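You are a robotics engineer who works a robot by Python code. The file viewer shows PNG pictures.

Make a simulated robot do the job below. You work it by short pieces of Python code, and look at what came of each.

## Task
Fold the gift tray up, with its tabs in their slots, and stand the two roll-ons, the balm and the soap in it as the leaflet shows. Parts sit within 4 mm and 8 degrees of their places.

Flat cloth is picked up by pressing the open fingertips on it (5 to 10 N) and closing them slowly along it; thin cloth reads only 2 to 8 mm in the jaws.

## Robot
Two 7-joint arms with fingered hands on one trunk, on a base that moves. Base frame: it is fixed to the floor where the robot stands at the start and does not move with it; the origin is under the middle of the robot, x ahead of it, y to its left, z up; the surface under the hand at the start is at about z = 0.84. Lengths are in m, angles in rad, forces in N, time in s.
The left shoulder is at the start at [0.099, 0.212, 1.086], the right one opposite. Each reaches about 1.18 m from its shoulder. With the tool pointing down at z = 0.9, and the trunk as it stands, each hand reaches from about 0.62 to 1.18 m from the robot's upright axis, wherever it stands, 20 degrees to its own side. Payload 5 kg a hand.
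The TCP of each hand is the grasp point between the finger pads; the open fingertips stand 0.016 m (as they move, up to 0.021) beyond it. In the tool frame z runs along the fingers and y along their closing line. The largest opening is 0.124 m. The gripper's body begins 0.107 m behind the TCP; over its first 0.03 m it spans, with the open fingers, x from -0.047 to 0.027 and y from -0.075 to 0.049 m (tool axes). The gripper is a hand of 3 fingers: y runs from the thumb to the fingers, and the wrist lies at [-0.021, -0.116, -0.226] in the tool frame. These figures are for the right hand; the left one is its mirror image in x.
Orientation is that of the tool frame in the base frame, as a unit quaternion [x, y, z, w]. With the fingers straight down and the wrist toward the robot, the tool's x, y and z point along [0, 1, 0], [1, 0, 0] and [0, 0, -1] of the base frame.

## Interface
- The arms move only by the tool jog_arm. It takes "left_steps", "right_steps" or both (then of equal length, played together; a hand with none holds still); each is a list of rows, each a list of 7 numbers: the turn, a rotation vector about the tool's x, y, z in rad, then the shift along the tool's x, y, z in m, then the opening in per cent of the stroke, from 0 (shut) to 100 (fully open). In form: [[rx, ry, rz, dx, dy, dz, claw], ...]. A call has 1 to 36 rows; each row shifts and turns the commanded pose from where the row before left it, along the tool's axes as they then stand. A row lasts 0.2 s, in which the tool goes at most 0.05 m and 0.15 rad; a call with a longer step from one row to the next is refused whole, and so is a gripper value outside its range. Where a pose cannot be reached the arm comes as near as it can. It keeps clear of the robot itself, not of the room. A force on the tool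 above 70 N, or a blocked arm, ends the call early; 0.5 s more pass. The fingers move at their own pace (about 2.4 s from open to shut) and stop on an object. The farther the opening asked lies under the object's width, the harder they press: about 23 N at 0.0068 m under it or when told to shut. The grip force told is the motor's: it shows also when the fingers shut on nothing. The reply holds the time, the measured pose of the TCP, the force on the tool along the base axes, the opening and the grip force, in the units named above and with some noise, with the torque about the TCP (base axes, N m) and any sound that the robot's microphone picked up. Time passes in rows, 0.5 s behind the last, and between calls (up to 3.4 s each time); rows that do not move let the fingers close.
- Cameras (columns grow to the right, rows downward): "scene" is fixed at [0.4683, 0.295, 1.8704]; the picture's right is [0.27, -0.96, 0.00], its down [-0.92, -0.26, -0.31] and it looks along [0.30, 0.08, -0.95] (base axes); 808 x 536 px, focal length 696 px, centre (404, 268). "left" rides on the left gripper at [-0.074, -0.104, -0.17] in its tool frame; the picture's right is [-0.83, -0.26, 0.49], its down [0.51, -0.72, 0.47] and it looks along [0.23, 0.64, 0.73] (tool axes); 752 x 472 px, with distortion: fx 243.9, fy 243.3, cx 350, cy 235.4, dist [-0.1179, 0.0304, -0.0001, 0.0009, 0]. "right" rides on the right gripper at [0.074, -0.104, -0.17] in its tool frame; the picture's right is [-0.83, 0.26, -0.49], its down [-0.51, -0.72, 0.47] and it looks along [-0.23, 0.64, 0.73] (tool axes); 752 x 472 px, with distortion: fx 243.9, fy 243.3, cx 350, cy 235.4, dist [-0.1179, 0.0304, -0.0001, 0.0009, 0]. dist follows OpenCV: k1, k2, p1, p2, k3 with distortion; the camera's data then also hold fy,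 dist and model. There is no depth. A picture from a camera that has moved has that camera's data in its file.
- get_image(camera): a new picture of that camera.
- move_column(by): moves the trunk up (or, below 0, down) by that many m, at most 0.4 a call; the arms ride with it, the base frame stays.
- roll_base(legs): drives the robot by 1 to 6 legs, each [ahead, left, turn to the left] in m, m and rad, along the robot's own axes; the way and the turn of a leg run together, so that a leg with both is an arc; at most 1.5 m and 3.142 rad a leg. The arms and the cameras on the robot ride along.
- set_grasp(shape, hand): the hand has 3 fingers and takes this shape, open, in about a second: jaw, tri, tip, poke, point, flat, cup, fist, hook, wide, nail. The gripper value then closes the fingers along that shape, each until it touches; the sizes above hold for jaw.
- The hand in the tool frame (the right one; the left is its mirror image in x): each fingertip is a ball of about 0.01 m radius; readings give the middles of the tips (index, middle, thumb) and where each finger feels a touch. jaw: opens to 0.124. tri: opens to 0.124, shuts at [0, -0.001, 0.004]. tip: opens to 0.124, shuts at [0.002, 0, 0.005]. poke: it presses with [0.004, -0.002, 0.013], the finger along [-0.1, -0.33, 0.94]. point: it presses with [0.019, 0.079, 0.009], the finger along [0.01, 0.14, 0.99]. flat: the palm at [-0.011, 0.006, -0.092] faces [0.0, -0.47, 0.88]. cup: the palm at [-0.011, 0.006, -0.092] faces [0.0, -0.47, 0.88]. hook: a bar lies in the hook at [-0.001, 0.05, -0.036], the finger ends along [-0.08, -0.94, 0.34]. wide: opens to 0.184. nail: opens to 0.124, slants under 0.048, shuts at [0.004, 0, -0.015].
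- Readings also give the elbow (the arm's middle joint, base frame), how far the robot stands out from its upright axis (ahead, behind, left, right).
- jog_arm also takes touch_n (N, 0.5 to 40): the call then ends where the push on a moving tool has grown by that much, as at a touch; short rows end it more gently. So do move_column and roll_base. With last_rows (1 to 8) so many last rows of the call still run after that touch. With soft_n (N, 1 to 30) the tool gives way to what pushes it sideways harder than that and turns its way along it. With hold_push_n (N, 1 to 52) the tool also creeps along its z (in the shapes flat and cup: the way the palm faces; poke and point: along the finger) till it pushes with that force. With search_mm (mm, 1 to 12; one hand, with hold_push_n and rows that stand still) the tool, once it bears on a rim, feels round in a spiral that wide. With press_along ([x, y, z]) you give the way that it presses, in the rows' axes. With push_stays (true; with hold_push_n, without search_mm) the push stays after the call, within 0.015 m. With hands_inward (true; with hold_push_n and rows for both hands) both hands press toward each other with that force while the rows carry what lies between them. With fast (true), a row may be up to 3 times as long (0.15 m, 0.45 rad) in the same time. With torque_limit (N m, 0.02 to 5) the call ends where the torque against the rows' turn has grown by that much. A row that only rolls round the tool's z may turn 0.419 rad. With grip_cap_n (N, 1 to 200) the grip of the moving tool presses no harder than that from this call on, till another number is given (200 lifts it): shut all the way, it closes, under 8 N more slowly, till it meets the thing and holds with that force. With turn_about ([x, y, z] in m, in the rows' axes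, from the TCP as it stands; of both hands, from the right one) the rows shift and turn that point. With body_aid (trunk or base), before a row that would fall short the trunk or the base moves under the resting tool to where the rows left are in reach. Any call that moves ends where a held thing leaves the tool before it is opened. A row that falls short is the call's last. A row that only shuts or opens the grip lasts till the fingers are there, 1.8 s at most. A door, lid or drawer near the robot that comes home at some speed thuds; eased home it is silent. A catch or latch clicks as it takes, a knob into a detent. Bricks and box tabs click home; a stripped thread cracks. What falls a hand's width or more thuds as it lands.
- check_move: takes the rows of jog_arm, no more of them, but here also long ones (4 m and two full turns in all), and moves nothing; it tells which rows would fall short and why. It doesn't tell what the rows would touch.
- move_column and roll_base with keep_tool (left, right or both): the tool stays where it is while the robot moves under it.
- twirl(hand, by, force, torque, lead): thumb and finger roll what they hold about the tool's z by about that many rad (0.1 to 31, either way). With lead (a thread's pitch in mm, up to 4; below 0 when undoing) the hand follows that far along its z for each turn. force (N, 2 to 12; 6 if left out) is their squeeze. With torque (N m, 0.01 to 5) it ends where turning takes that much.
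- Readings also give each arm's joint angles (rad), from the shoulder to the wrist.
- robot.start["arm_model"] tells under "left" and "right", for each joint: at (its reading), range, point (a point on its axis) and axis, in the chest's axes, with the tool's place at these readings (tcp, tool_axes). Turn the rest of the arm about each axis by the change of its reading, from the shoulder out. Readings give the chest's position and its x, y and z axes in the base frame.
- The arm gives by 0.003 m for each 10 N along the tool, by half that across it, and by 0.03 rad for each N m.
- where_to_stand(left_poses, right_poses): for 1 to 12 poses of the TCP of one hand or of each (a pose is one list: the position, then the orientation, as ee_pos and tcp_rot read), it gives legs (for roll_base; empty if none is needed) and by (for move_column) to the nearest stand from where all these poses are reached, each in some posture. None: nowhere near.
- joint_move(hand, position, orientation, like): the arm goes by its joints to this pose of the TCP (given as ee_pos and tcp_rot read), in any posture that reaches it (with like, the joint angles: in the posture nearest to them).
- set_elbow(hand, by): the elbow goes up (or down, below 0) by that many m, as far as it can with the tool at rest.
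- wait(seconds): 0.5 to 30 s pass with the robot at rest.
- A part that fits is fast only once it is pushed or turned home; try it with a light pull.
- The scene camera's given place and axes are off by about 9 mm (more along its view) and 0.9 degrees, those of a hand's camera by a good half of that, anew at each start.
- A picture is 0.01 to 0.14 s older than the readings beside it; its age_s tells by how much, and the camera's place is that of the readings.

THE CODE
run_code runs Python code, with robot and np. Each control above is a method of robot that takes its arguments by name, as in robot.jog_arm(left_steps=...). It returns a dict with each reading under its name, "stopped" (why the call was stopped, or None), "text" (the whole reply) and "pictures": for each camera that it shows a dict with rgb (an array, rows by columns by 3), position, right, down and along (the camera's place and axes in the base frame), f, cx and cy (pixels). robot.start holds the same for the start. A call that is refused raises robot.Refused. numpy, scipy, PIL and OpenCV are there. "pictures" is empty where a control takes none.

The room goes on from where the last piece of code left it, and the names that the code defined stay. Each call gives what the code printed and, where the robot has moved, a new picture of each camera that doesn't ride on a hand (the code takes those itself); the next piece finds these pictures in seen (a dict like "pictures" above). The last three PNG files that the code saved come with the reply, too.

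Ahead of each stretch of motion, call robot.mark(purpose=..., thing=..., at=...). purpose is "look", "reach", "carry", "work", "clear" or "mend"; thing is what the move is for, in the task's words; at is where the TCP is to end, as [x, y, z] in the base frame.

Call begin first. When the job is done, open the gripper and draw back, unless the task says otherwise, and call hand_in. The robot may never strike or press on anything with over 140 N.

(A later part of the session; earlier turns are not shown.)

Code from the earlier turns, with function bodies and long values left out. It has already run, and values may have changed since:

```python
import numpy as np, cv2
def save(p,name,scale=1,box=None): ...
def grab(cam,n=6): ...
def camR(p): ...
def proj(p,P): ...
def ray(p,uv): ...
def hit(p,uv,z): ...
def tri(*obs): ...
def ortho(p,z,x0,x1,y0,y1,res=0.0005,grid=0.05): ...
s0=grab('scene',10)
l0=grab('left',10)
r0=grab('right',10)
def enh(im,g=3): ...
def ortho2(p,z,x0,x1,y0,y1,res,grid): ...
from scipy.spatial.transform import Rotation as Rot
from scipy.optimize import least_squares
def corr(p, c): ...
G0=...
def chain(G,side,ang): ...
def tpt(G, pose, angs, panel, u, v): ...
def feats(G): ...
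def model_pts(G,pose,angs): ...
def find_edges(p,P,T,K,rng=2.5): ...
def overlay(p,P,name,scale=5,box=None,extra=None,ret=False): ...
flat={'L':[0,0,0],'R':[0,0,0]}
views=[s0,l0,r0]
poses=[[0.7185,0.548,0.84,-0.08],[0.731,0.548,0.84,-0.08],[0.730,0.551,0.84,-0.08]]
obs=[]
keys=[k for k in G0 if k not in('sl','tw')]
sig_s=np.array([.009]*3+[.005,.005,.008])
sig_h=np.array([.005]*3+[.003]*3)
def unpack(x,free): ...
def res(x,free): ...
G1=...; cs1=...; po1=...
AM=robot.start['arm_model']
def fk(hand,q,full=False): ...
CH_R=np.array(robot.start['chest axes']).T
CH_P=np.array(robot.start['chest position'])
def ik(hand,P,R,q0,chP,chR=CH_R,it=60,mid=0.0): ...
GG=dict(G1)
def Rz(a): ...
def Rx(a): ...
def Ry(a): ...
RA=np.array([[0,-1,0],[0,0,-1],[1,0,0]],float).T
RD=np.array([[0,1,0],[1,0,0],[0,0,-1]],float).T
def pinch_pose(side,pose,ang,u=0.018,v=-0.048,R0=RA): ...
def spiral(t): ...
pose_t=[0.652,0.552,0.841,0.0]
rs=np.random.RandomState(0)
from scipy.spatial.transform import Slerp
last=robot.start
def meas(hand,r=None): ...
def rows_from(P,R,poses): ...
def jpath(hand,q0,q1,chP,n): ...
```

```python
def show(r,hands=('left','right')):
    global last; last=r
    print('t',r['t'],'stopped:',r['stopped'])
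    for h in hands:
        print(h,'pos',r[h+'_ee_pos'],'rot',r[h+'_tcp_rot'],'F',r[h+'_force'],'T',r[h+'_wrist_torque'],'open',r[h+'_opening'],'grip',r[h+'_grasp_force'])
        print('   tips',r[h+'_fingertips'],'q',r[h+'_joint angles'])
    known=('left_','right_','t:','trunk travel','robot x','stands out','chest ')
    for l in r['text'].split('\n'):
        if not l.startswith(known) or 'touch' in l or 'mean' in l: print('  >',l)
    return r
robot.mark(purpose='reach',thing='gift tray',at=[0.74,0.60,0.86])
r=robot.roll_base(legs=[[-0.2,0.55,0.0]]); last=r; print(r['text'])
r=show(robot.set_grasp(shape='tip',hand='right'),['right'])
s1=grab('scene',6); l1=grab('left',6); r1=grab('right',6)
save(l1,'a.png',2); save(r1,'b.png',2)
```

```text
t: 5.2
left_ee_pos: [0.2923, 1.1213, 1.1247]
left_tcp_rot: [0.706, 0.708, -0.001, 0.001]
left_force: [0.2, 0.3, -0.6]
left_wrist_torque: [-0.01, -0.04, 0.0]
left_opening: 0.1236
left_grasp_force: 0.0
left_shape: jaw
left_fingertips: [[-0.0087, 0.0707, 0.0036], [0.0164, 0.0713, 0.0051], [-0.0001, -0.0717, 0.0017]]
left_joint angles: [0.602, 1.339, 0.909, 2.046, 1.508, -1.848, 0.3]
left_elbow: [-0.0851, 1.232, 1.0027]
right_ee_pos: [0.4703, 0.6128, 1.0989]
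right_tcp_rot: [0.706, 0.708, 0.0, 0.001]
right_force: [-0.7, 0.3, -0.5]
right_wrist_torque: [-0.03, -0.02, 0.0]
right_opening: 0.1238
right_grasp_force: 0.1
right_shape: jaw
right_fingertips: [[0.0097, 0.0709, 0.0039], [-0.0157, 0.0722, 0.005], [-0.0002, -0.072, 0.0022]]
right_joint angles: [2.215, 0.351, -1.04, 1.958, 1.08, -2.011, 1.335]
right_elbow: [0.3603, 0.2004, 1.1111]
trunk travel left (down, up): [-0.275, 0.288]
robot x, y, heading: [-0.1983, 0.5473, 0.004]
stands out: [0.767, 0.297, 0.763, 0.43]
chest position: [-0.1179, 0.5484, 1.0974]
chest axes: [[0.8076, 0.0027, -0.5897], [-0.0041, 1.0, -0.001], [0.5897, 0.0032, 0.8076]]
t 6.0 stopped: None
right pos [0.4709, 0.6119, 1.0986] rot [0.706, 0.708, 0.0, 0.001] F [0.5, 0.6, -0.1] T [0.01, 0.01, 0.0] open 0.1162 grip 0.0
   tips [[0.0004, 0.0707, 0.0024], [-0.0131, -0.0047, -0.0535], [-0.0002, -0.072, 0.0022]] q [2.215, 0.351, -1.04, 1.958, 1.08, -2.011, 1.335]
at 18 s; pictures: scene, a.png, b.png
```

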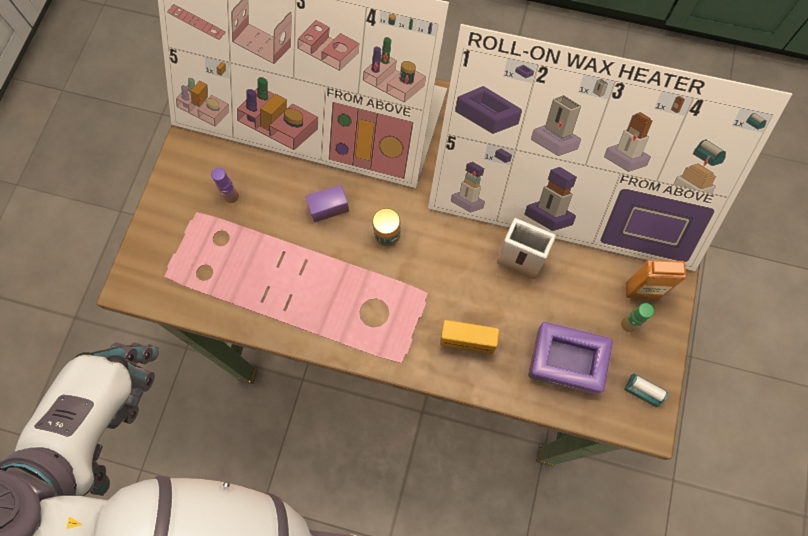

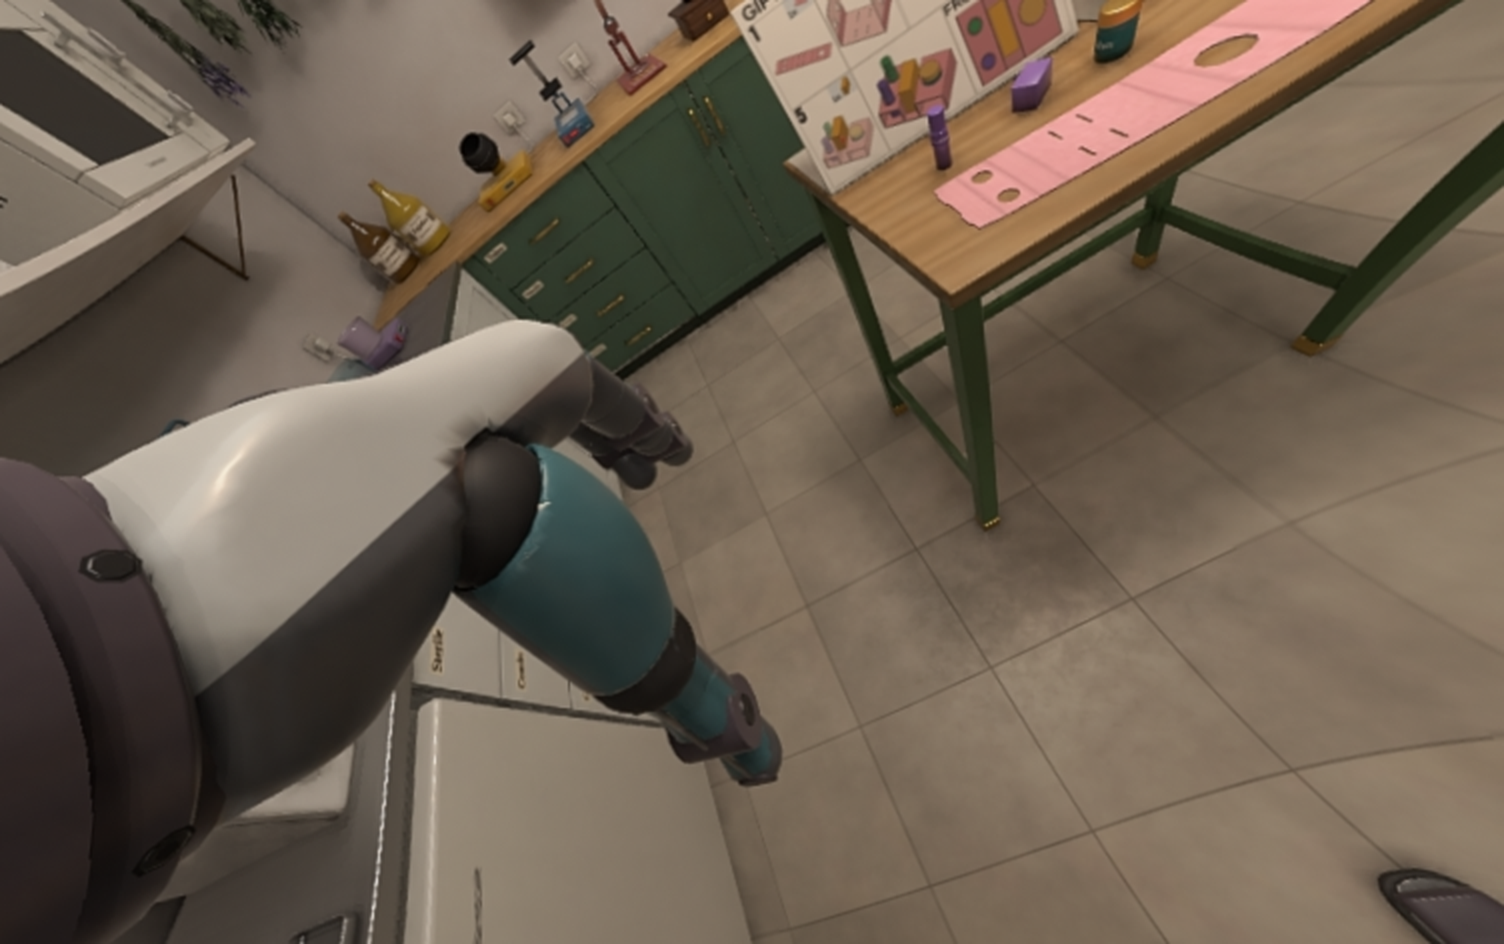

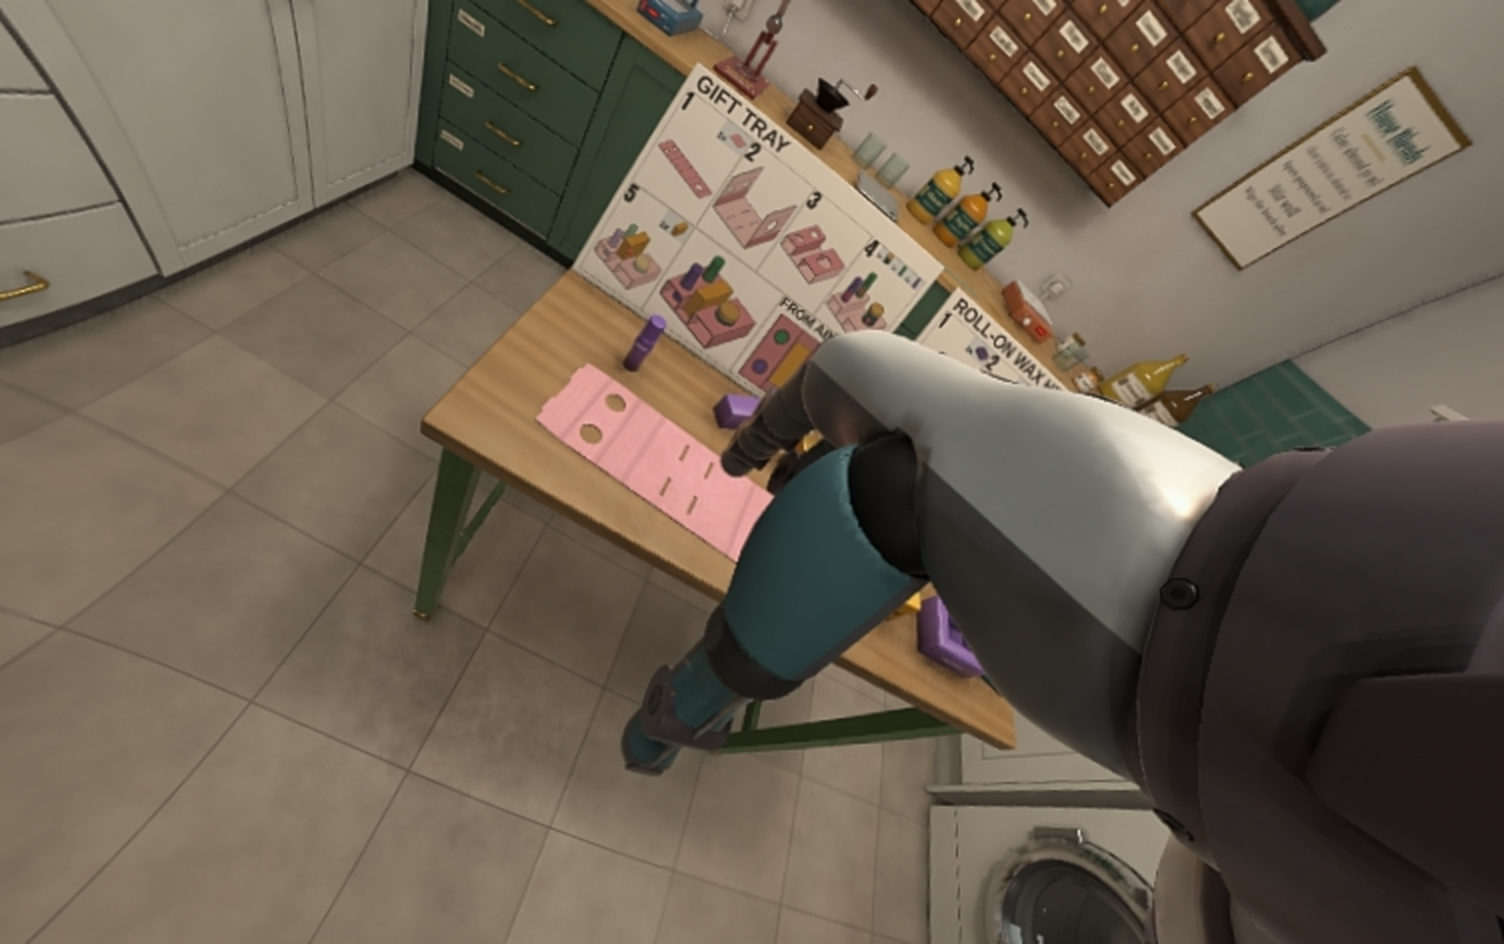

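```python
CC={'scene':cs1[0],'left':cs1[1],'right':cs1[2]}
def fit_view(p,po,an,G,its=3,mask=None,free=(0,1,2,3)):
    po=np.array(po,float); free=list(free)
    for it in range(its):
        P,T,K,PN=model_pts(G,po,an); e,n=find_edges(p,P,T,K); ok=np.isfinite(e[:,0])
        if mask is not None: ok&=mask(P,PN)
        def f(x):
            q=po.copy(); q[free]=x; return np.r_[((proj(p,model_pts(G,q,an)[0])-e)*n).sum(1)[ok],(x-po[free])*20]
        po[free]=least_squares(f,po[free],loss='soft_l1',f_scale=.3,x_scale=1e-3).x
    rr=((proj(p,model_pts(G,po,an)[0])-e)*n).sum(1)
    return po,(e,n,ok&(np.abs(np.nan_to_num(rr,nan=9))<1.2))
VW=[]  # (picture, camera, state, obs, weight)
for p,c in((s0,'scene'),(l0,'left'),(r0,'right'),(l1,'left'),(r1,'right')):
    po,ob=fit_view(corr(p,CC[c]),po1,flat,G1); print(c,po.round(4),ob[2].sum()); VW.append([p,c,0,ob])
CN=['scene','left','right']
def bundle(VW,states,zprior=(0.842,0.004),extra=None,verbose=True):
    nk=len(keys); ns=len(states); nv=len(VW)
    def un(x):
        G=dict(G1); G.update(zip(keys,x[:nk])); cs=dict(zip(CN,x[nk:nk+18].reshape(3,6))); z=x[nk+18]
        st=[np.array([a[0],a[1],z,a[2]]) for a in x[nk+19:nk+19+3*ns].reshape(ns,3)]
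        return G,cs,st,x[nk+19+3*ns:].reshape(nv,6)
    def f(x):
        G,cs,st,dv=un(x); Ps=[model_pts(G,s,flat)[0] for s in st]; r=[]
        for (p,c,k,(e,n,ok)),d in zip(VW,dv):
            q=((proj(corr(p,cs[c]+d),Ps[k][ok])-e[ok])*n[ok]).sum(1)/0.5
            r.append(np.sign(q)*np.sqrt(2*(np.sqrt(1+q*q)-1)))
            r.append(d/(np.array([.0012]*3+[.0005]*3) if c!='scene' else 1e-5))
        r+=[cs['scene']/sig_s,cs['left']/sig_h,cs['right']/sig_h,[(st[0][2]-zprior[0])/zprior[1]]]
        if extra: r.append(extra(G,cs,st))
        return np.concatenate(r)
    x0=np.r_[[G1[k] for k in keys],np.concatenate([CC[c] for c in CN]),states[0][2],np.concatenate([[s[0],s[1],s[3]] for s in states]),np.zeros(6*nv)]
    sol=least_squares(f,x0,x_scale=1e-3,max_nfev=25); G,cs,st,dv=un(sol.x)
    cov=np.linalg.inv(sol.jac.T@sol.jac); sd=np.sqrt(np.diag(cov))
    if verbose:
        print('cost',sol.cost,{k:float(round(v*1000,1)) for k,v in G.items()}); print({k:v.round(4) for k,v in cs.items()}); print([s.round(4) for s in st],'sd z,x,y,yaw',sd[nk+18:nk+22].round(4)); print(np.abs(dv).max(1).round(4))
    return G,cs,st
G1,CC,ST=bundle(VW,[po1])
def C(p,c): return corr(p,CC[c])
ZT=ST[0][2]-0.002
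save(ortho(C(s1,'scene'),ZT,0.58,0.72,-0.1,0.86,0.0006,0.02),'a.png')
a=ortho(C(r1,'right'),ZT,0.58,0.72,-0.1,0.86,0.0006,0.02); b=ortho(C(l0,'left'),ZT,0.58,0.72,-0.1,0.86,0.0006,0.02); c=ortho(C(r0,'right'),ZT,0.58,0.72,-0.1,0.86,0.0006,0.02)
save(np.vstack([ortho(C(s1,'scene'),ZT,0.58,0.72,-0.1,0.86,0.0006,0.02),a,b,c]),'a.png')
```

```text
scene [ 0.7266  0.5524  0.8411 -0.0853] 341
left [ 0.7266  0.5524  0.8411 -0.0853] 335
right [ 0.7266  0.5524  0.8411 -0.0851] 162
left [ 0.7259  0.5506  0.8439 -0.0854] 321
right [ 0.7273  0.5506  0.841  -0.0834] 232
cost 67.54861861009925 {'B': 71.6, 'W': 59.9, 'hL': 35.3, 'dL': 44.8, 'fL': 34.1, 'hR': 34.9, 'dR': 62.9, 'fR': 33.8, 'tab': 2.9, 'tap': 3.1, 'tw': 11.5, 'tc': 30.1, 'rL': 12.9, 'cL': 23.0, 'rR': 22.3, 'cR': 31.7, 'sL': 28.3, 'sR': -9.2, 'sl': 14.0}
{'scene': array([-0.0058,  0.0054, -0.0107,  0.004 , -0.0002,  0.0129]), 'left': array([ 0.0084,  0.0004, -0.005 , -0.0001, -0.0001,  0.0043]), 'right': array([-0.005 , -0.0031,  0.009 ,  0.0012,  0.0005, -0.0059])}
[array([ 0.7266,  0.5518,  0.8422, -0.0858])] sd z,x,y,yaw [0.0019 0.0023 0.0021 0.0015]
[0.     0.0004 0.0006 0.0009 0.0006]
at 18 s; pictures: a.png
```

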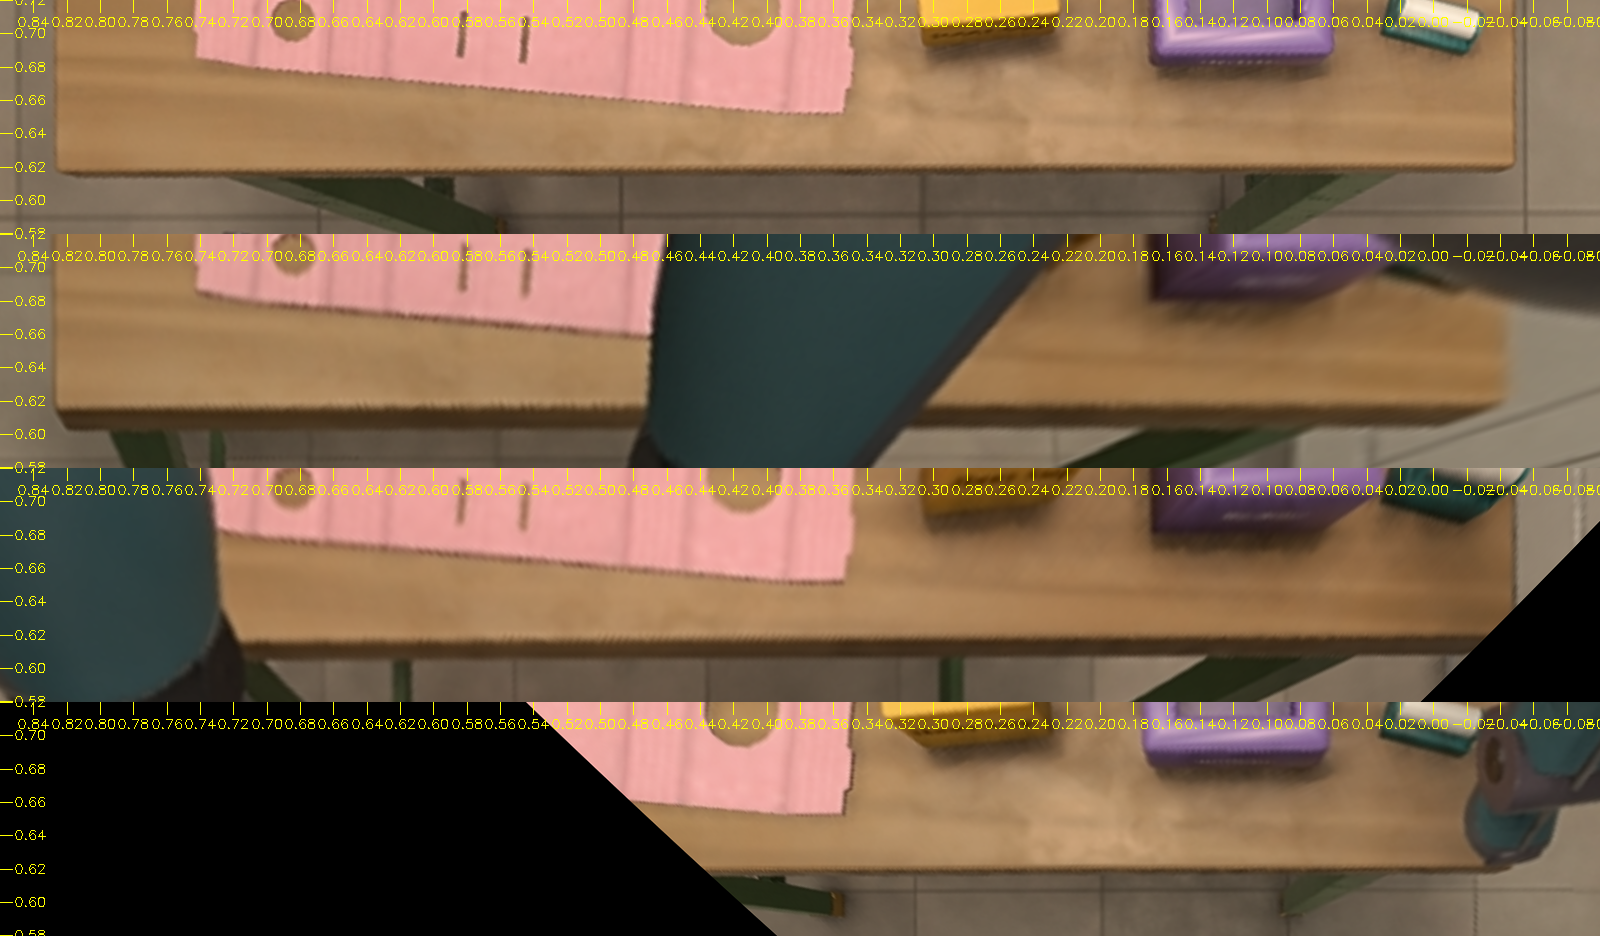

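```python
def chest(r=None):
    r=r or last; U,_,Vt=np.linalg.svd(np.array(r['chest axes']).T); return np.array(r['chest position']),U@Vt
def resample(path,n=None,vmax=0.04,wmax=0.125,ease=3):
    # path: dense list of (P,R,claw) beginning at the present pose
    d=[0]
    for (P,R,_),(P2,R2,_) in zip(path[:-1],path[1:]):
        d.append(d[-1]+max(np.linalg.norm(P2-P)/vmax,Rot.from_matrix(R.T@R2).magnitude()/wmax,1e-6))
    d=np.array(d)
    def prof(n): 
        k=np.arange(n); return np.minimum(1,np.minimum(k+1,n-k)/ease)
    if n is None:
        n=1
        while prof(n).sum()<d[-1]: n+=1
    s=np.cumsum(prof(n)); s=np.minimum(s/s[-1]*d[-1],d[-1])
    Ps=np.array([p[0] for p in path]); cs=np.array([p[2] for p in path],float)
    Rs=Slerp(d,Rot.from_matrix(np.array([p[1] for p in path])))(s).as_matrix()
    return [(np.array([np.interp(t,d,Ps[:,i]) for i in range(3)]),R,float(np.interp(t,d,cs))) for t,R in zip(s,Rs)]
def dense(wps,blend=0.04,m=20):
    # polyline through waypoints (P,R,claw), corners rounded
    wps=[(np.array(P,float),R,c) for P,R,c in wps]
    def mix(a,b,t): return (a[0]*(1-t)+b[0]*t,a[1]@Rot.from_rotvec(t*Rot.from_matrix(a[1].T@b[1]).as_rotvec()).as_matrix(),a[2]*(1-t)+b[2]*t)
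    out=[wps[0]]; cur=wps[0]
    for i in range(1,len(wps)):
        if i==len(wps)-1 or blend==0:
            out+=[mix(cur,wps[i],t) for t in np.linspace(0,1,m+1)[1:]]; cur=wps[i]
        else:
            l0=np.linalg.norm(wps[i][0]-wps[i-1][0]); l1=np.linalg.norm(wps[i+1][0]-wps[i][0])
            a=mix(wps[i],wps[i-1],min(.45,blend/max(l0,1e-6))); b=mix(wps[i],wps[i+1],min(.45,blend/max(l1,1e-6)))
            out+=[mix(cur,a,t) for t in np.linspace(0,1,m+1)[1:]]
            out+=[mix(mix(a,wps[i],t),mix(wps[i],b,t),t) for t in np.linspace(0,1,11)[1:]]; cur=b
    return out
def tray_pt(pose,v,b,z=0): return np.array(pose[:3])+Rz(pose[3])@np.array([v,b,z])
CMD={h:(*meas(h),100.) for h in('left','right')}
pose0=ST[0]; pose_t=np.array([0.648,0.552,pose0[2]-0.001,0.0])
chP,chR=chest()
Pp,Rp=pinch_pose('R',pose_t,[0,0,0]); Ppre=Pp+[-0.06,0,0]
qR,e=ik('right',Ppre,Rp,[0.93,-0.2,0.13,2.17,-0.23,-1.48,2.83],chP,chR,mid=0.05); print(qR.round(2),e)
pr=[(P,R,c) for (P,R),c in zip(jpath('right',last['right_joint angles'],qR,chP,40),np.linspace(100,30,40))]
pr=[CMD['right']]+pr[:-1]+[(Ppre,Rp,30)]
for P,R,c in pr[::4]: print(P.round(3),R[:,2].round(2),R[:,1].round(2))
print(len(resample(pr)))
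Phold=tray_pt(pose0,0.014,0.046,0.06); Rhold=Rz(pose0[3])@RD
pl=dense([CMD['left'],(Phold+[-0.03,0.03,0.06],Rhold,42),(Phold,Rhold,40)],blend=0.05); print(len(resample(pl)))
```

```text
[ 0.8  -0.38  0.07  2.32 -0.23 -1.52  2.83] 6.653801648208164e-06
[0.471 0.612 1.099] [ 0. -0. -1.] [1. 0. 0.]
[0.471 0.662 1.092] [ 0.03  0.25 -0.97] [ 1.   -0.06  0.02]
[0.471 0.702 1.095] [ 0.05  0.49 -0.87] [ 0.99 -0.15 -0.02]
[0.477 0.725 1.105] [ 0.09  0.71 -0.7 ] [ 0.96 -0.24 -0.12]
[0.491 0.726 1.115] [ 0.16  0.86 -0.49] [ 0.91 -0.32 -0.26]
[0.514 0.706 1.117] [ 0.27  0.93 -0.25] [ 0.82 -0.36 -0.44]
[0.541 0.664 1.104] [ 0.44  0.9  -0.05] [ 0.69 -0.37 -0.63]
[0.566 0.603 1.07 ] [0.63 0.77 0.1 ] [ 0.52 -0.32 -0.79]
[0.58  0.528 1.012] [0.81 0.56 0.15] [ 0.34 -0.24 -0.91]
[0.572 0.446 0.933] [0.95 0.29 0.12] [ 0.16 -0.12 -0.98]
[0.535 0.364 0.841] [1. 0. 0.] [ 0.  0. -1.]
29
21
at 18 s; pictures: none, as the robot has not moved
```

```python
P0,R0_,_=CMD['right']
ax=np.array([1,0,-1.])/np.sqrt(2)
for sg in(1,-1):
    Rm=Rot.from_rotvec(sg*ax*np.pi/2).as_matrix()@RD
    if Rm[1,2]>0: break
print(Rm[:,2])
pr=dense([CMD['right'],(np.array([0.52,0.47,0.98]),Rm,60),(Ppre,Rp,30)],blend=0.06)
pr_s=resample(pr); print(len(pr_s))
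fold=[(*pinch_pose('R',pose_t,spiral(t)),0) for t in np.linspace(0,1,15)]
r=robot.check_move(right_steps=rows_from(P0,R0_,resample(pr,n=14)+fold)); print(r['text'])
n=len(pr_s); pl_s=resample(pl,n=n)
r=robot.check_move(right_steps=rows_from(P0,R0_,pr_s),left_steps=rows_from(*CMD['left'][:2],pl_s)); print(r['text'])
q=np.array(last['right_joint angles']); ql=np.array(last['left_joint angles'])
for (P,R,c),(P2,R2,_) in list(zip(pr_s,pl_s))[::3]:
    q,e=ik('right',P,R,q,chP,chR); ql,e2=ik('left',P2,R2,ql,chP,chR)
    print(P.round(2),q.round(2),(fk('right',q,True)[2][[3,5]]@chR.T+chP).round(2).tolist(),P2.round(2),(fk('left',ql,True)[2][[3,5]]@chR.T+chP).round(2).tolist())
```

```text
[ 0.5         0.70710678 -0.5       ]
28
every row is in reach
right fingertips at the last pose, as now bent (base frame): [[0.598, 0.614, 0.857], [0.538, 0.538, 0.871], [0.597, 0.471, 0.858]]
left hand would fall short: row 25, 26, 27, 28 (row 25: joint 2 at its end (1 is at the shoulder); short by 0.01 m and 0.0 rad; another posture of the arm reaches the last pose; with body_aid the robot looks for a place from which the rows are in reach)
left fingertips at the last pose, as now bent (base frame): [[0.815, 0.582, 0.898], [0.817, 0.607, 0.897], [0.673, 0.604, 0.9]]
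right fingertips at the last pose, as now bent (base frame): [[0.538, 0.364, 0.77], [0.478, 0.378, 0.846], [0.537, 0.364, 0.913]]
[0.47 0.61 1.1 ] [ 2.22  0.37 -1.06  1.97  1.09 -1.99  1.38] [[0.36, 0.19, 1.11], [0.36, 0.58, 1.32]] [0.3  1.11 1.12] [[-0.08, 1.23, 1.01], [0.18, 1.13, 1.35]]
[0.48 0.58 1.07] [ 2.11  0.47 -0.99  2.06  1.04 -1.95  1.64] [[0.34, 0.15, 1.07], [0.36, 0.53, 1.29]] [0.35 1.06 1.1 ] [[-0.08, 1.24, 1.06], [0.23, 1.08, 1.33]]
[0.49 0.55 1.04] [ 1.97  0.56 -0.91  2.15  0.97 -1.9   1.93] [[0.31, 0.11, 1.01], [0.35, 0.48, 1.25]] [0.4  0.99 1.08] [[-0.07, 1.23, 1.15], [0.29, 1.02, 1.31]]
[0.5  0.51 1.02] [ 1.81  0.65 -0.83  2.23  0.89 -1.83  2.21] [[0.28, 0.07, 0.96], [0.35, 0.44, 1.2]] [0.45 0.93 1.06] [[-0.03, 1.2, 1.25], [0.34, 0.96, 1.29]]
[0.51 0.48 0.99] [ 1.65  0.7  -0.76  2.29  0.78 -1.75  2.5 ] [[0.24, 0.05, 0.91], [0.34, 0.4, 1.15]] [0.51 0.87 1.04] [[0.04, 1.16, 1.32], [0.39, 0.89, 1.27]]
[0.52 0.45 0.96] [ 1.48  0.73 -0.69  2.34  0.65 -1.69  2.8 ] [[0.2, 0.03, 0.86], [0.32, 0.38, 1.1]] [0.56 0.81 1.02] [[0.11, 1.1, 1.35], [0.45, 0.83, 1.25]]
[0.53 0.43 0.93] [ 1.23  0.61 -0.51  2.37  0.45 -1.7   2.98] [[0.15, 0.08, 0.77], [0.31, 0.38, 1.05]] [0.62 0.74 1.  ] [[0.18, 1.04, 1.36], [0.5, 0.77, 1.23]]
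[0.53 0.4  0.89] [ 0.98  0.31 -0.29  2.37  0.17 -1.72  2.98] [[0.09, 0.2, 0.67], [0.3, 0.38, 1.01]] [0.67 0.68 0.98] [[0.24, 1.0, 1.31], [0.56, 0.71, 1.21]]
[0.53 0.38 0.86] [ 0.84 -0.01 -0.12  2.35 -0.05 -1.64  2.98] [[0.03, 0.35, 0.63], [0.31, 0.38, 0.98]] [0.72 0.62 0.95] [[0.3, 1.0, 1.19], [0.61, 0.68, 1.17]]
[0.53 0.36 0.84] [ 0.8  -0.24 -0.    2.32 -0.18 -1.55  2.98] [[0.01, 0.45, 0.64], [0.31, 0.39, 0.96]] [0.74 0.6  0.9 ] [[0.31, 1.0, 1.12], [0.64, 0.7, 1.13]]
at 21 s; pictures: scene
```

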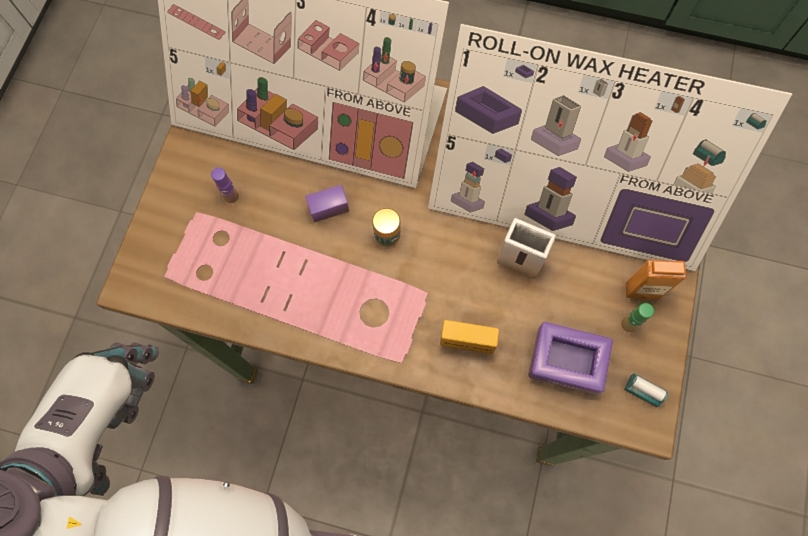

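```python
rg=np.array(AM['left']['range'])
Pt=tray_pt(pose_t,0.014,0.046,0.02)
sols=[]
for seed in([2.2,0.35,-1.04,1.96,1.08,-2.0,1.33],[1.6,0.3,-0.5,1.2,0.5,-1.5,0.5],[1.5,0.1,0,1.2,0,-1.5,0],[0.6,1.3,0.9,2.0,1.5,-1.8,0.3]):
    q,e=ik('left',Phold,Rhold,seed,chP,chR,mid=0.05); q2,e2=ik('left',Pt,RD,q,chP,chR)
    print(q.round(2),round(e,4),(fk('left',q,True)[2][[3,5]]@chR.T+chP).round(2).tolist(),q2.round(2),round(e2,4)); sols.append(q)
for q in sols[:2]:
    jp=jpath('left',last['left_joint angles'],q,chP,30)
    print([p[0].round(2).tolist() for p in jp[::4]])
    pl=[CMD['left']]+[(P,R,c) for (P,R),c in zip(jp[:-1],np.linspace(100,40,30))]+[(Phold,Rhold,40)]
    pl_s=resample(pl,n=28)
    r=robot.check_move(left_steps=rows_from(*CMD['left'][:2],pl_s+[(Phold-[0,0,0.04],Rhold,40),(Pt,RD,40)])); print(r['text'])
```

```text
[ 1.99  0.44 -1.14  1.42  0.86 -1.4   0.77] 0.0 [[0.34, 0.94, 1.01], [0.63, 0.63, 1.13]] [ 1.91  0.54 -1.17  1.7   0.78 -1.51  1.01] 0.0001
[ 1.8   0.32 -0.8   1.42  0.62 -1.56  0.6 ] 0.0 [[0.33, 0.89, 0.93], [0.63, 0.63, 1.13]] [ 1.67  0.4  -0.81  1.7   0.56 -1.68  0.8 ] 0.0001
[ 1.63  0.07 -0.39  1.42  0.25 -1.7   0.31] 0.0 [[0.32, 0.78, 0.86], [0.63, 0.63, 1.13]] [ 1.46  0.11 -0.41  1.7   0.17 -1.82  0.43] 0.0001
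[-0.75  2.55  1.36  1.43  1.23 -1.07  0.99] 0.0909 [[0.31, 1.0, 1.16], [0.64, 0.7, 1.13]] [-0.8   2.55  1.38  1.7   1.06 -1.19  1.26] 0.0126
[[0.31, 1.12, 1.11], [0.37, 1.12, 1.04], [0.45, 1.08, 0.98], [0.53, 1.01, 0.93], [0.6, 0.91, 0.9], [0.66, 0.81, 0.89], [0.7, 0.7, 0.89], [0.74, 0.61, 0.9]]
left hand would fall short: row 26, 27, 28, 29, 30 (row 26: joint 2 at its end (1 is at the shoulder); short by 0.007 m and 0.017 rad; the last pose is in reach with the trunk moved by 0.05 m; with body_aid the robot looks for a place from which the rows are in reach)
left fingertips at the last pose, as now bent (base frame): [[0.734, 0.591, 0.858], [0.734, 0.616, 0.857], [0.591, 0.599, 0.86]]
[[0.31, 1.13, 1.11], [0.36, 1.14, 1.04], [0.43, 1.11, 0.97], [0.51, 1.06, 0.91], [0.59, 0.97, 0.88], [0.65, 0.86, 0.86], [0.7, 0.74, 0.87], [0.74, 0.62, 0.89]]
left hand would fall short: row 26, 27, 28, 29, 30 (row 26: joint 2 at its end (1 is at the shoulder); short by 0.011 m and 0.017 rad; the last pose is in reach with the trunk moved by 0.05 m; with body_aid the robot looks for a place from which the rows are in reach)
left fingertips at the last pose, as now bent (base frame): [[0.734, 0.591, 0.858], [0.734, 0.616, 0.857], [0.591, 0.599, 0.86]]
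at 23 s; pictures: scene
```

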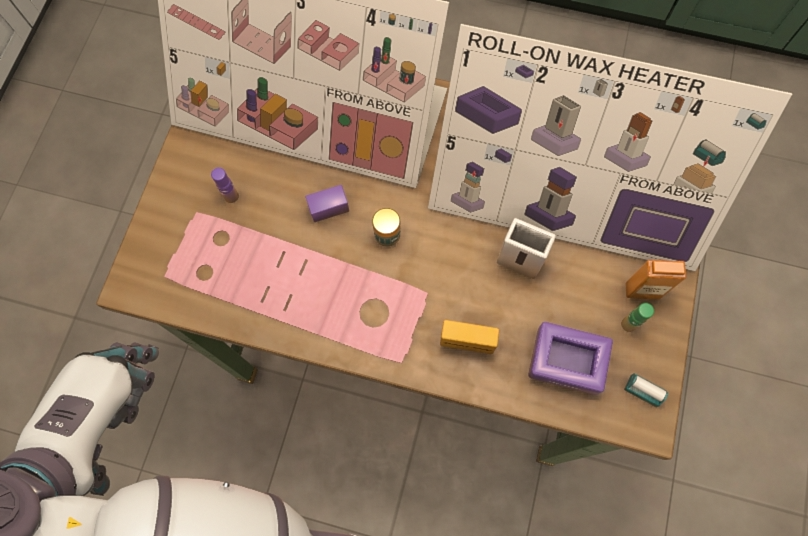

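```python
def go(left=None,right=None,quiet=False,**kw):
    args={}
    for h,ps in(('left',left),('right',right)):
        if ps is not None: args[h+'_steps']=rows_from(CMD[h][0],CMD[h][1],ps)
    r=robot.jog_arm(**args,**kw)
    show(r,[h for h in('left','right') if h+'_steps' in args])
    for h,ps in(('left',left),('right',right)):
        if ps is not None:
            CMD[h]=ps[-1]; P,R=meas(h,r)
            print(h,'off by mm',((P-ps[-1][0])*1000).round(1),'deg',np.degrees(Rot.from_matrix(R@ps[-1][1].T).as_rotvec()).round(2))
    return r
robot.mark(purpose='reach',thing='gift tray',at=Ppre.tolist())
r=go(right=pr_s,left=[(CMD['left'][0],CMD['left'][1],40)]*len(pr_s))
robot.mark(purpose='reach',thing='gift tray',at=Phold.tolist())
r=show(robot.joint_move(hand='left',position=Phold.tolist(),orientation=Rot.from_matrix(Rhold).as_quat().tolist(),like=sols[0].tolist()))
CMD['left']=(Phold,Rhold,40)
l2=grab('left',5); r2=grab('right',5)
save(l2,'a.png',2); save(r2,'b.png',2)
```

```text
t 29.8 stopped: None
left pos [0.2932, 1.1193, 1.1234] rot [0.706, 0.708, 0.0, 0.0] F [-0.7, -0.4, 0.9] T [0.0, 0.01, 0.01] open 0.049 grip 0.1
   tips [[-0.0083, 0.0352, 0.0044], [0.0147, 0.0346, 0.0047], [-0.0001, -0.036, 0.0048]] q [0.602, 1.339, 0.909, 2.046, 1.508, -1.848, 0.3]
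right pos [0.5346, 0.3641, 0.84] rot [0.502, -0.499, 0.499, -0.5] F [-0.1, 0.6, 1.0] T [0.0, 0.02, -0.02] open 0.0364 grip 0.1
   tips [[0.0014, 0.0278, 0.0047], [-0.0126, -0.004, -0.0568], [-0.0005, -0.0296, 0.0045]] q [0.799, -0.208, -0.019, 2.325, -0.166, -1.562, 3.012]
  > left joints allow a turn about the tool's z of: [2.967, -0.698]
  > right joints allow a turn about the tool's z of: [0.349, -6.283]
left off by mm [0. 0. 0.] deg [0. 0. 0.]
right off by mm [-0.4  0.1 -1.2] deg [-0.11  0.11  0.23]
t 35.0 stopped: None
left pos [0.7449, 0.5961, 0.9018] rot [0.737, 0.676, -0.001, -0.001] F [0.1, -0.2, 0.2] T [0.03, -0.05, -0.01] open 0.0487 grip 0.0
   tips [[-0.0083, 0.0352, 0.0044], [0.0147, 0.0346, 0.0047], [-0.0001, -0.036, 0.0048]] q [1.955, 0.428, -1.084, 1.414, 0.829, -1.431, 0.745]
right pos [0.5348, 0.3642, 0.8402] rot [0.502, -0.499, 0.5, -0.499] F [0.0, -1.0, 0.8] T [0.02, -0.03, 0.01] open 0.0364 grip 0.0
   tips [[0.0014, 0.0278, 0.0047], [-0.0126, -0.004, -0.0568], [-0.0005, -0.0296, 0.0045]] q [0.798, -0.206, -0.019, 2.325, -0.166, -1.56, 3.012]
at 35 s; pictures: scene, a.png, b.png
```

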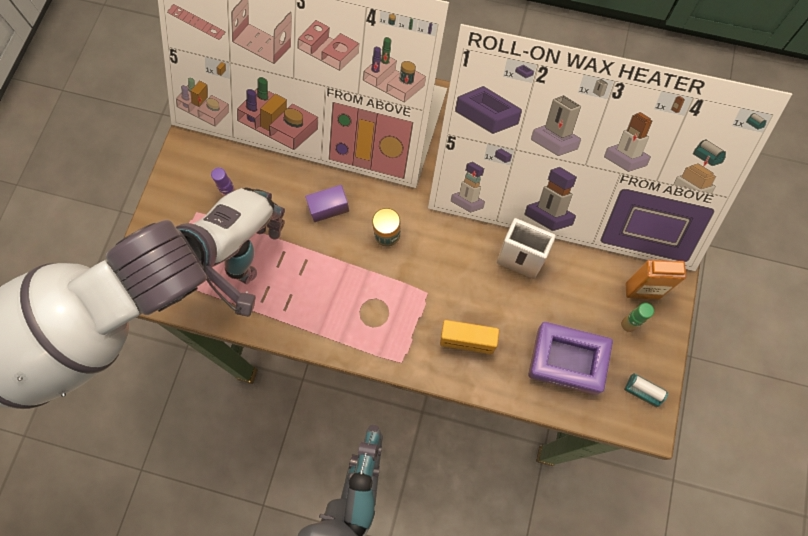

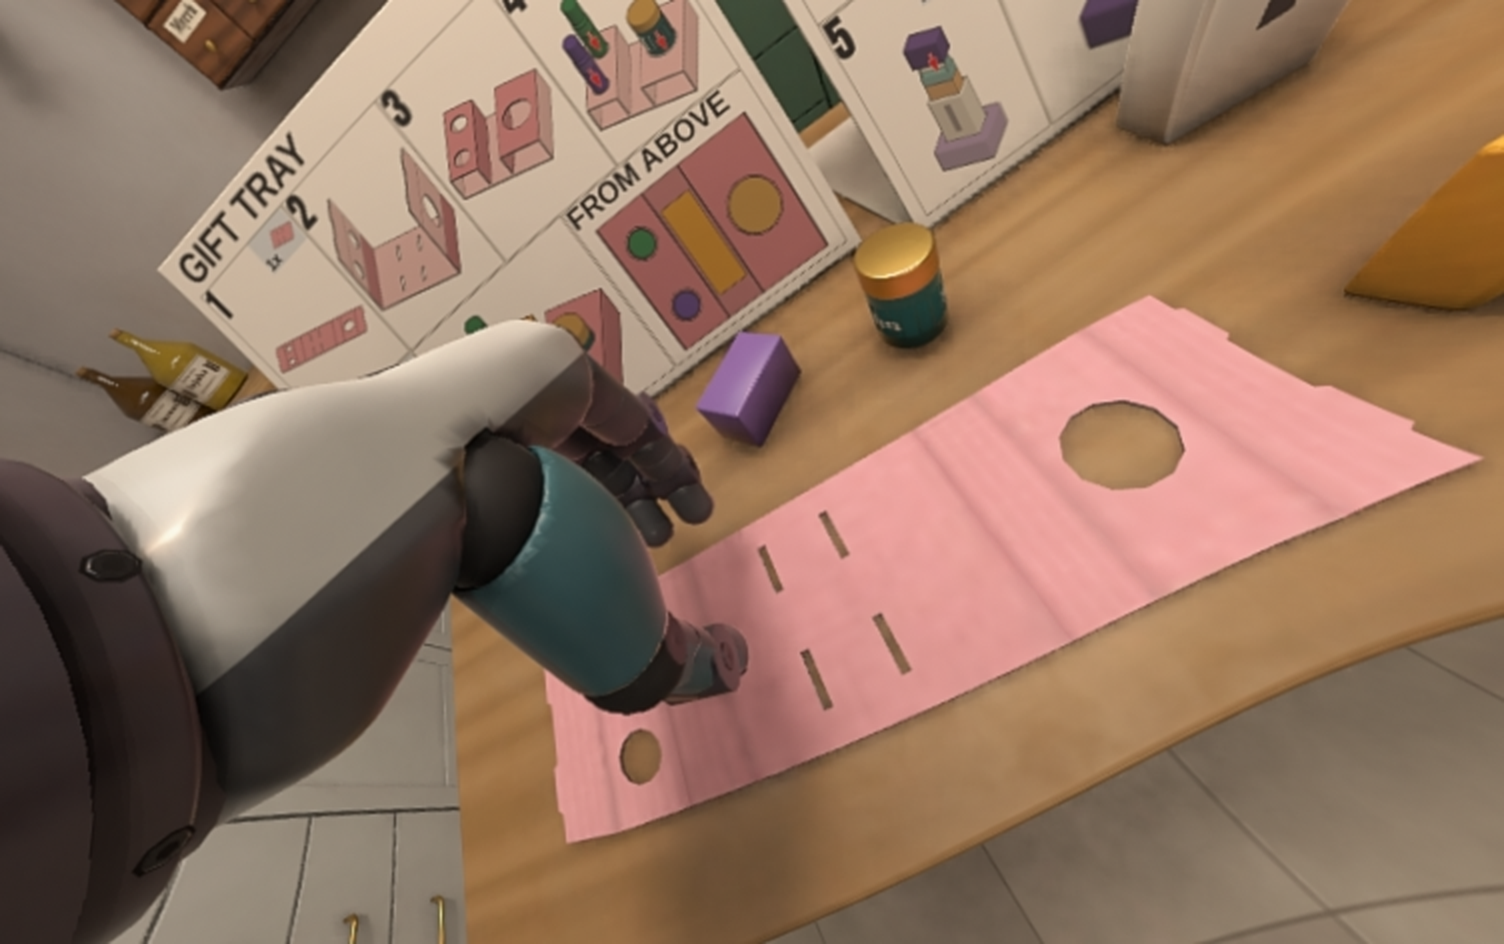

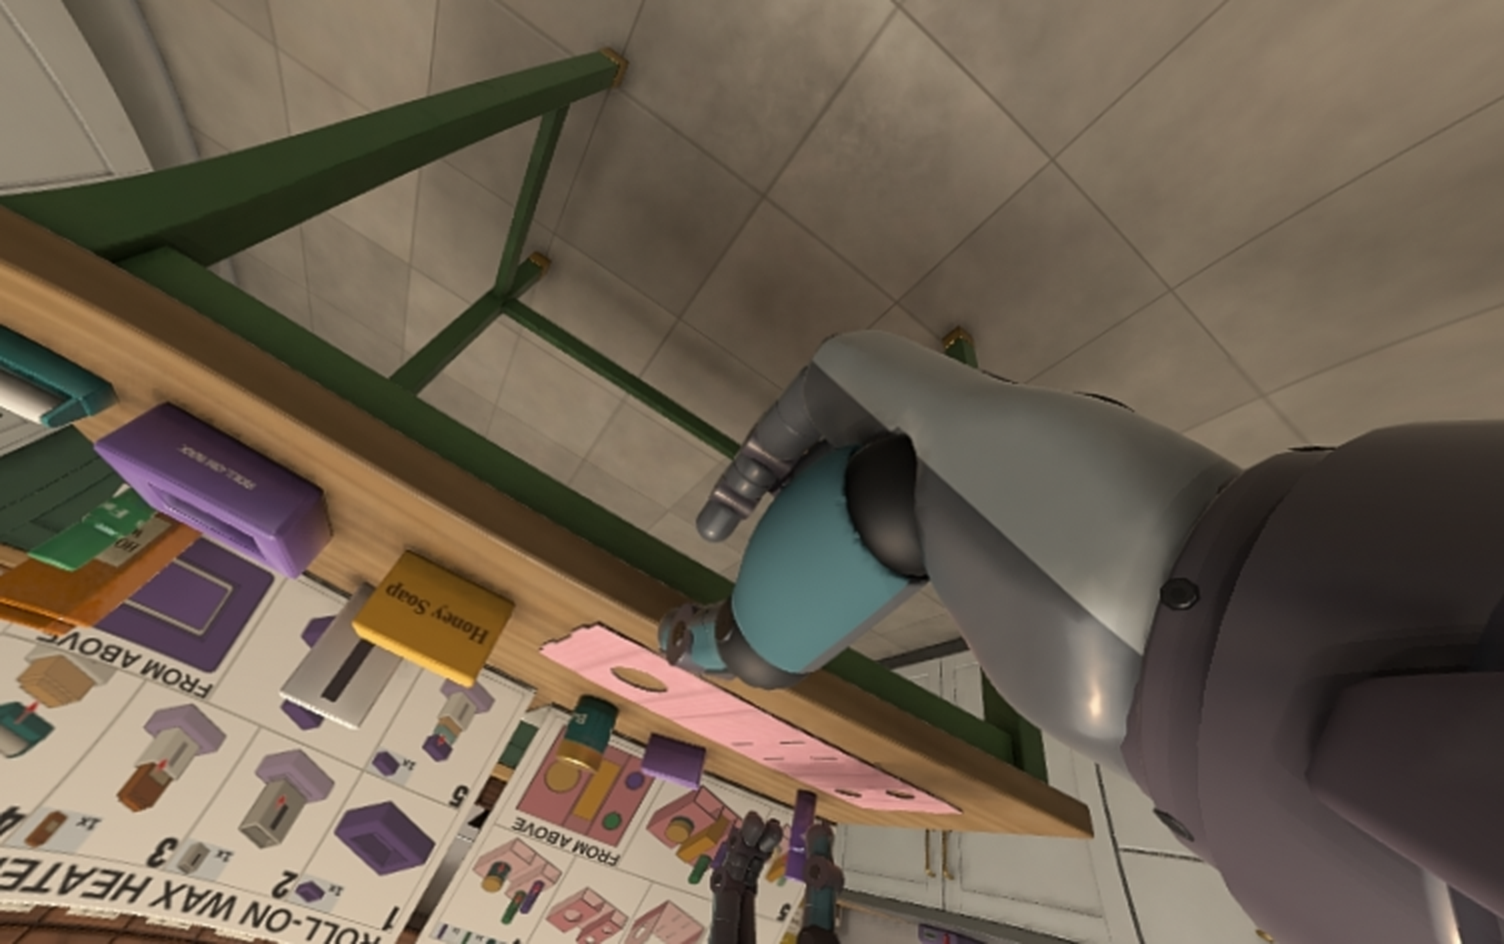

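```python
for p,c in((l2,'left'),(r2,'right')):
    po,ob=fit_view(C(p,c),ST[0],flat,G1); print(c,po.round(4),ob[2].sum()); VW.append([p,c,0,ob])
G1,CC,ST=bundle(VW,ST)
overlay(C(l2,'left'),model_pts(G1,ST[0],flat)[0],'a.png',3,extra=VW[-2][3][0])
overlay(C(r2,'right'),model_pts(G1,ST[0],flat)[0],'b.png',6,extra=VW[-1][3][0])
save(ortho(C(l2,'left'),ST[0][2],0.655,0.80,0.45,0.62,0.00015,0.01),'c.png')
```

```text
left [ 0.7244  0.5506  0.8422 -0.0836] 206
right [ 0.7257  0.5522  0.843  -0.0889] 249
cost 110.73644415737593 {'B': 71.5, 'W': 59.9, 'hL': 35.2, 'dL': 44.6, 'fL': 34.2, 'hR': 34.9, 'dR': 62.8, 'fR': 33.8, 'tab': 2.9, 'tap': 3.0, 'tw': 11.5, 'tc': 30.0, 'rL': 12.9, 'cL': 22.9, 'rR': 22.3, 'cR': 31.6, 'sL': 28.2, 'sR': -9.2, 'sl': 14.0}
{'scene': array([-0.0062,  0.0039, -0.0108,  0.0018,  0.0006,  0.0128]), 'left': array([ 0.0097, -0.    , -0.0073, -0.0011, -0.0012,  0.0047]), 'right': array([-0.0056, -0.0032,  0.0089,  0.0009,  0.0008, -0.0063])}
[array([ 0.726 ,  0.552 ,  0.8429, -0.0862])] sd z,x,y,yaw [0.0014 0.0015 0.0005 0.0012]
[0.     0.0008 0.0007 0.0009 0.0009 0.002  0.0005]
at 35 s; pictures: a.png, b.png, c.png
```

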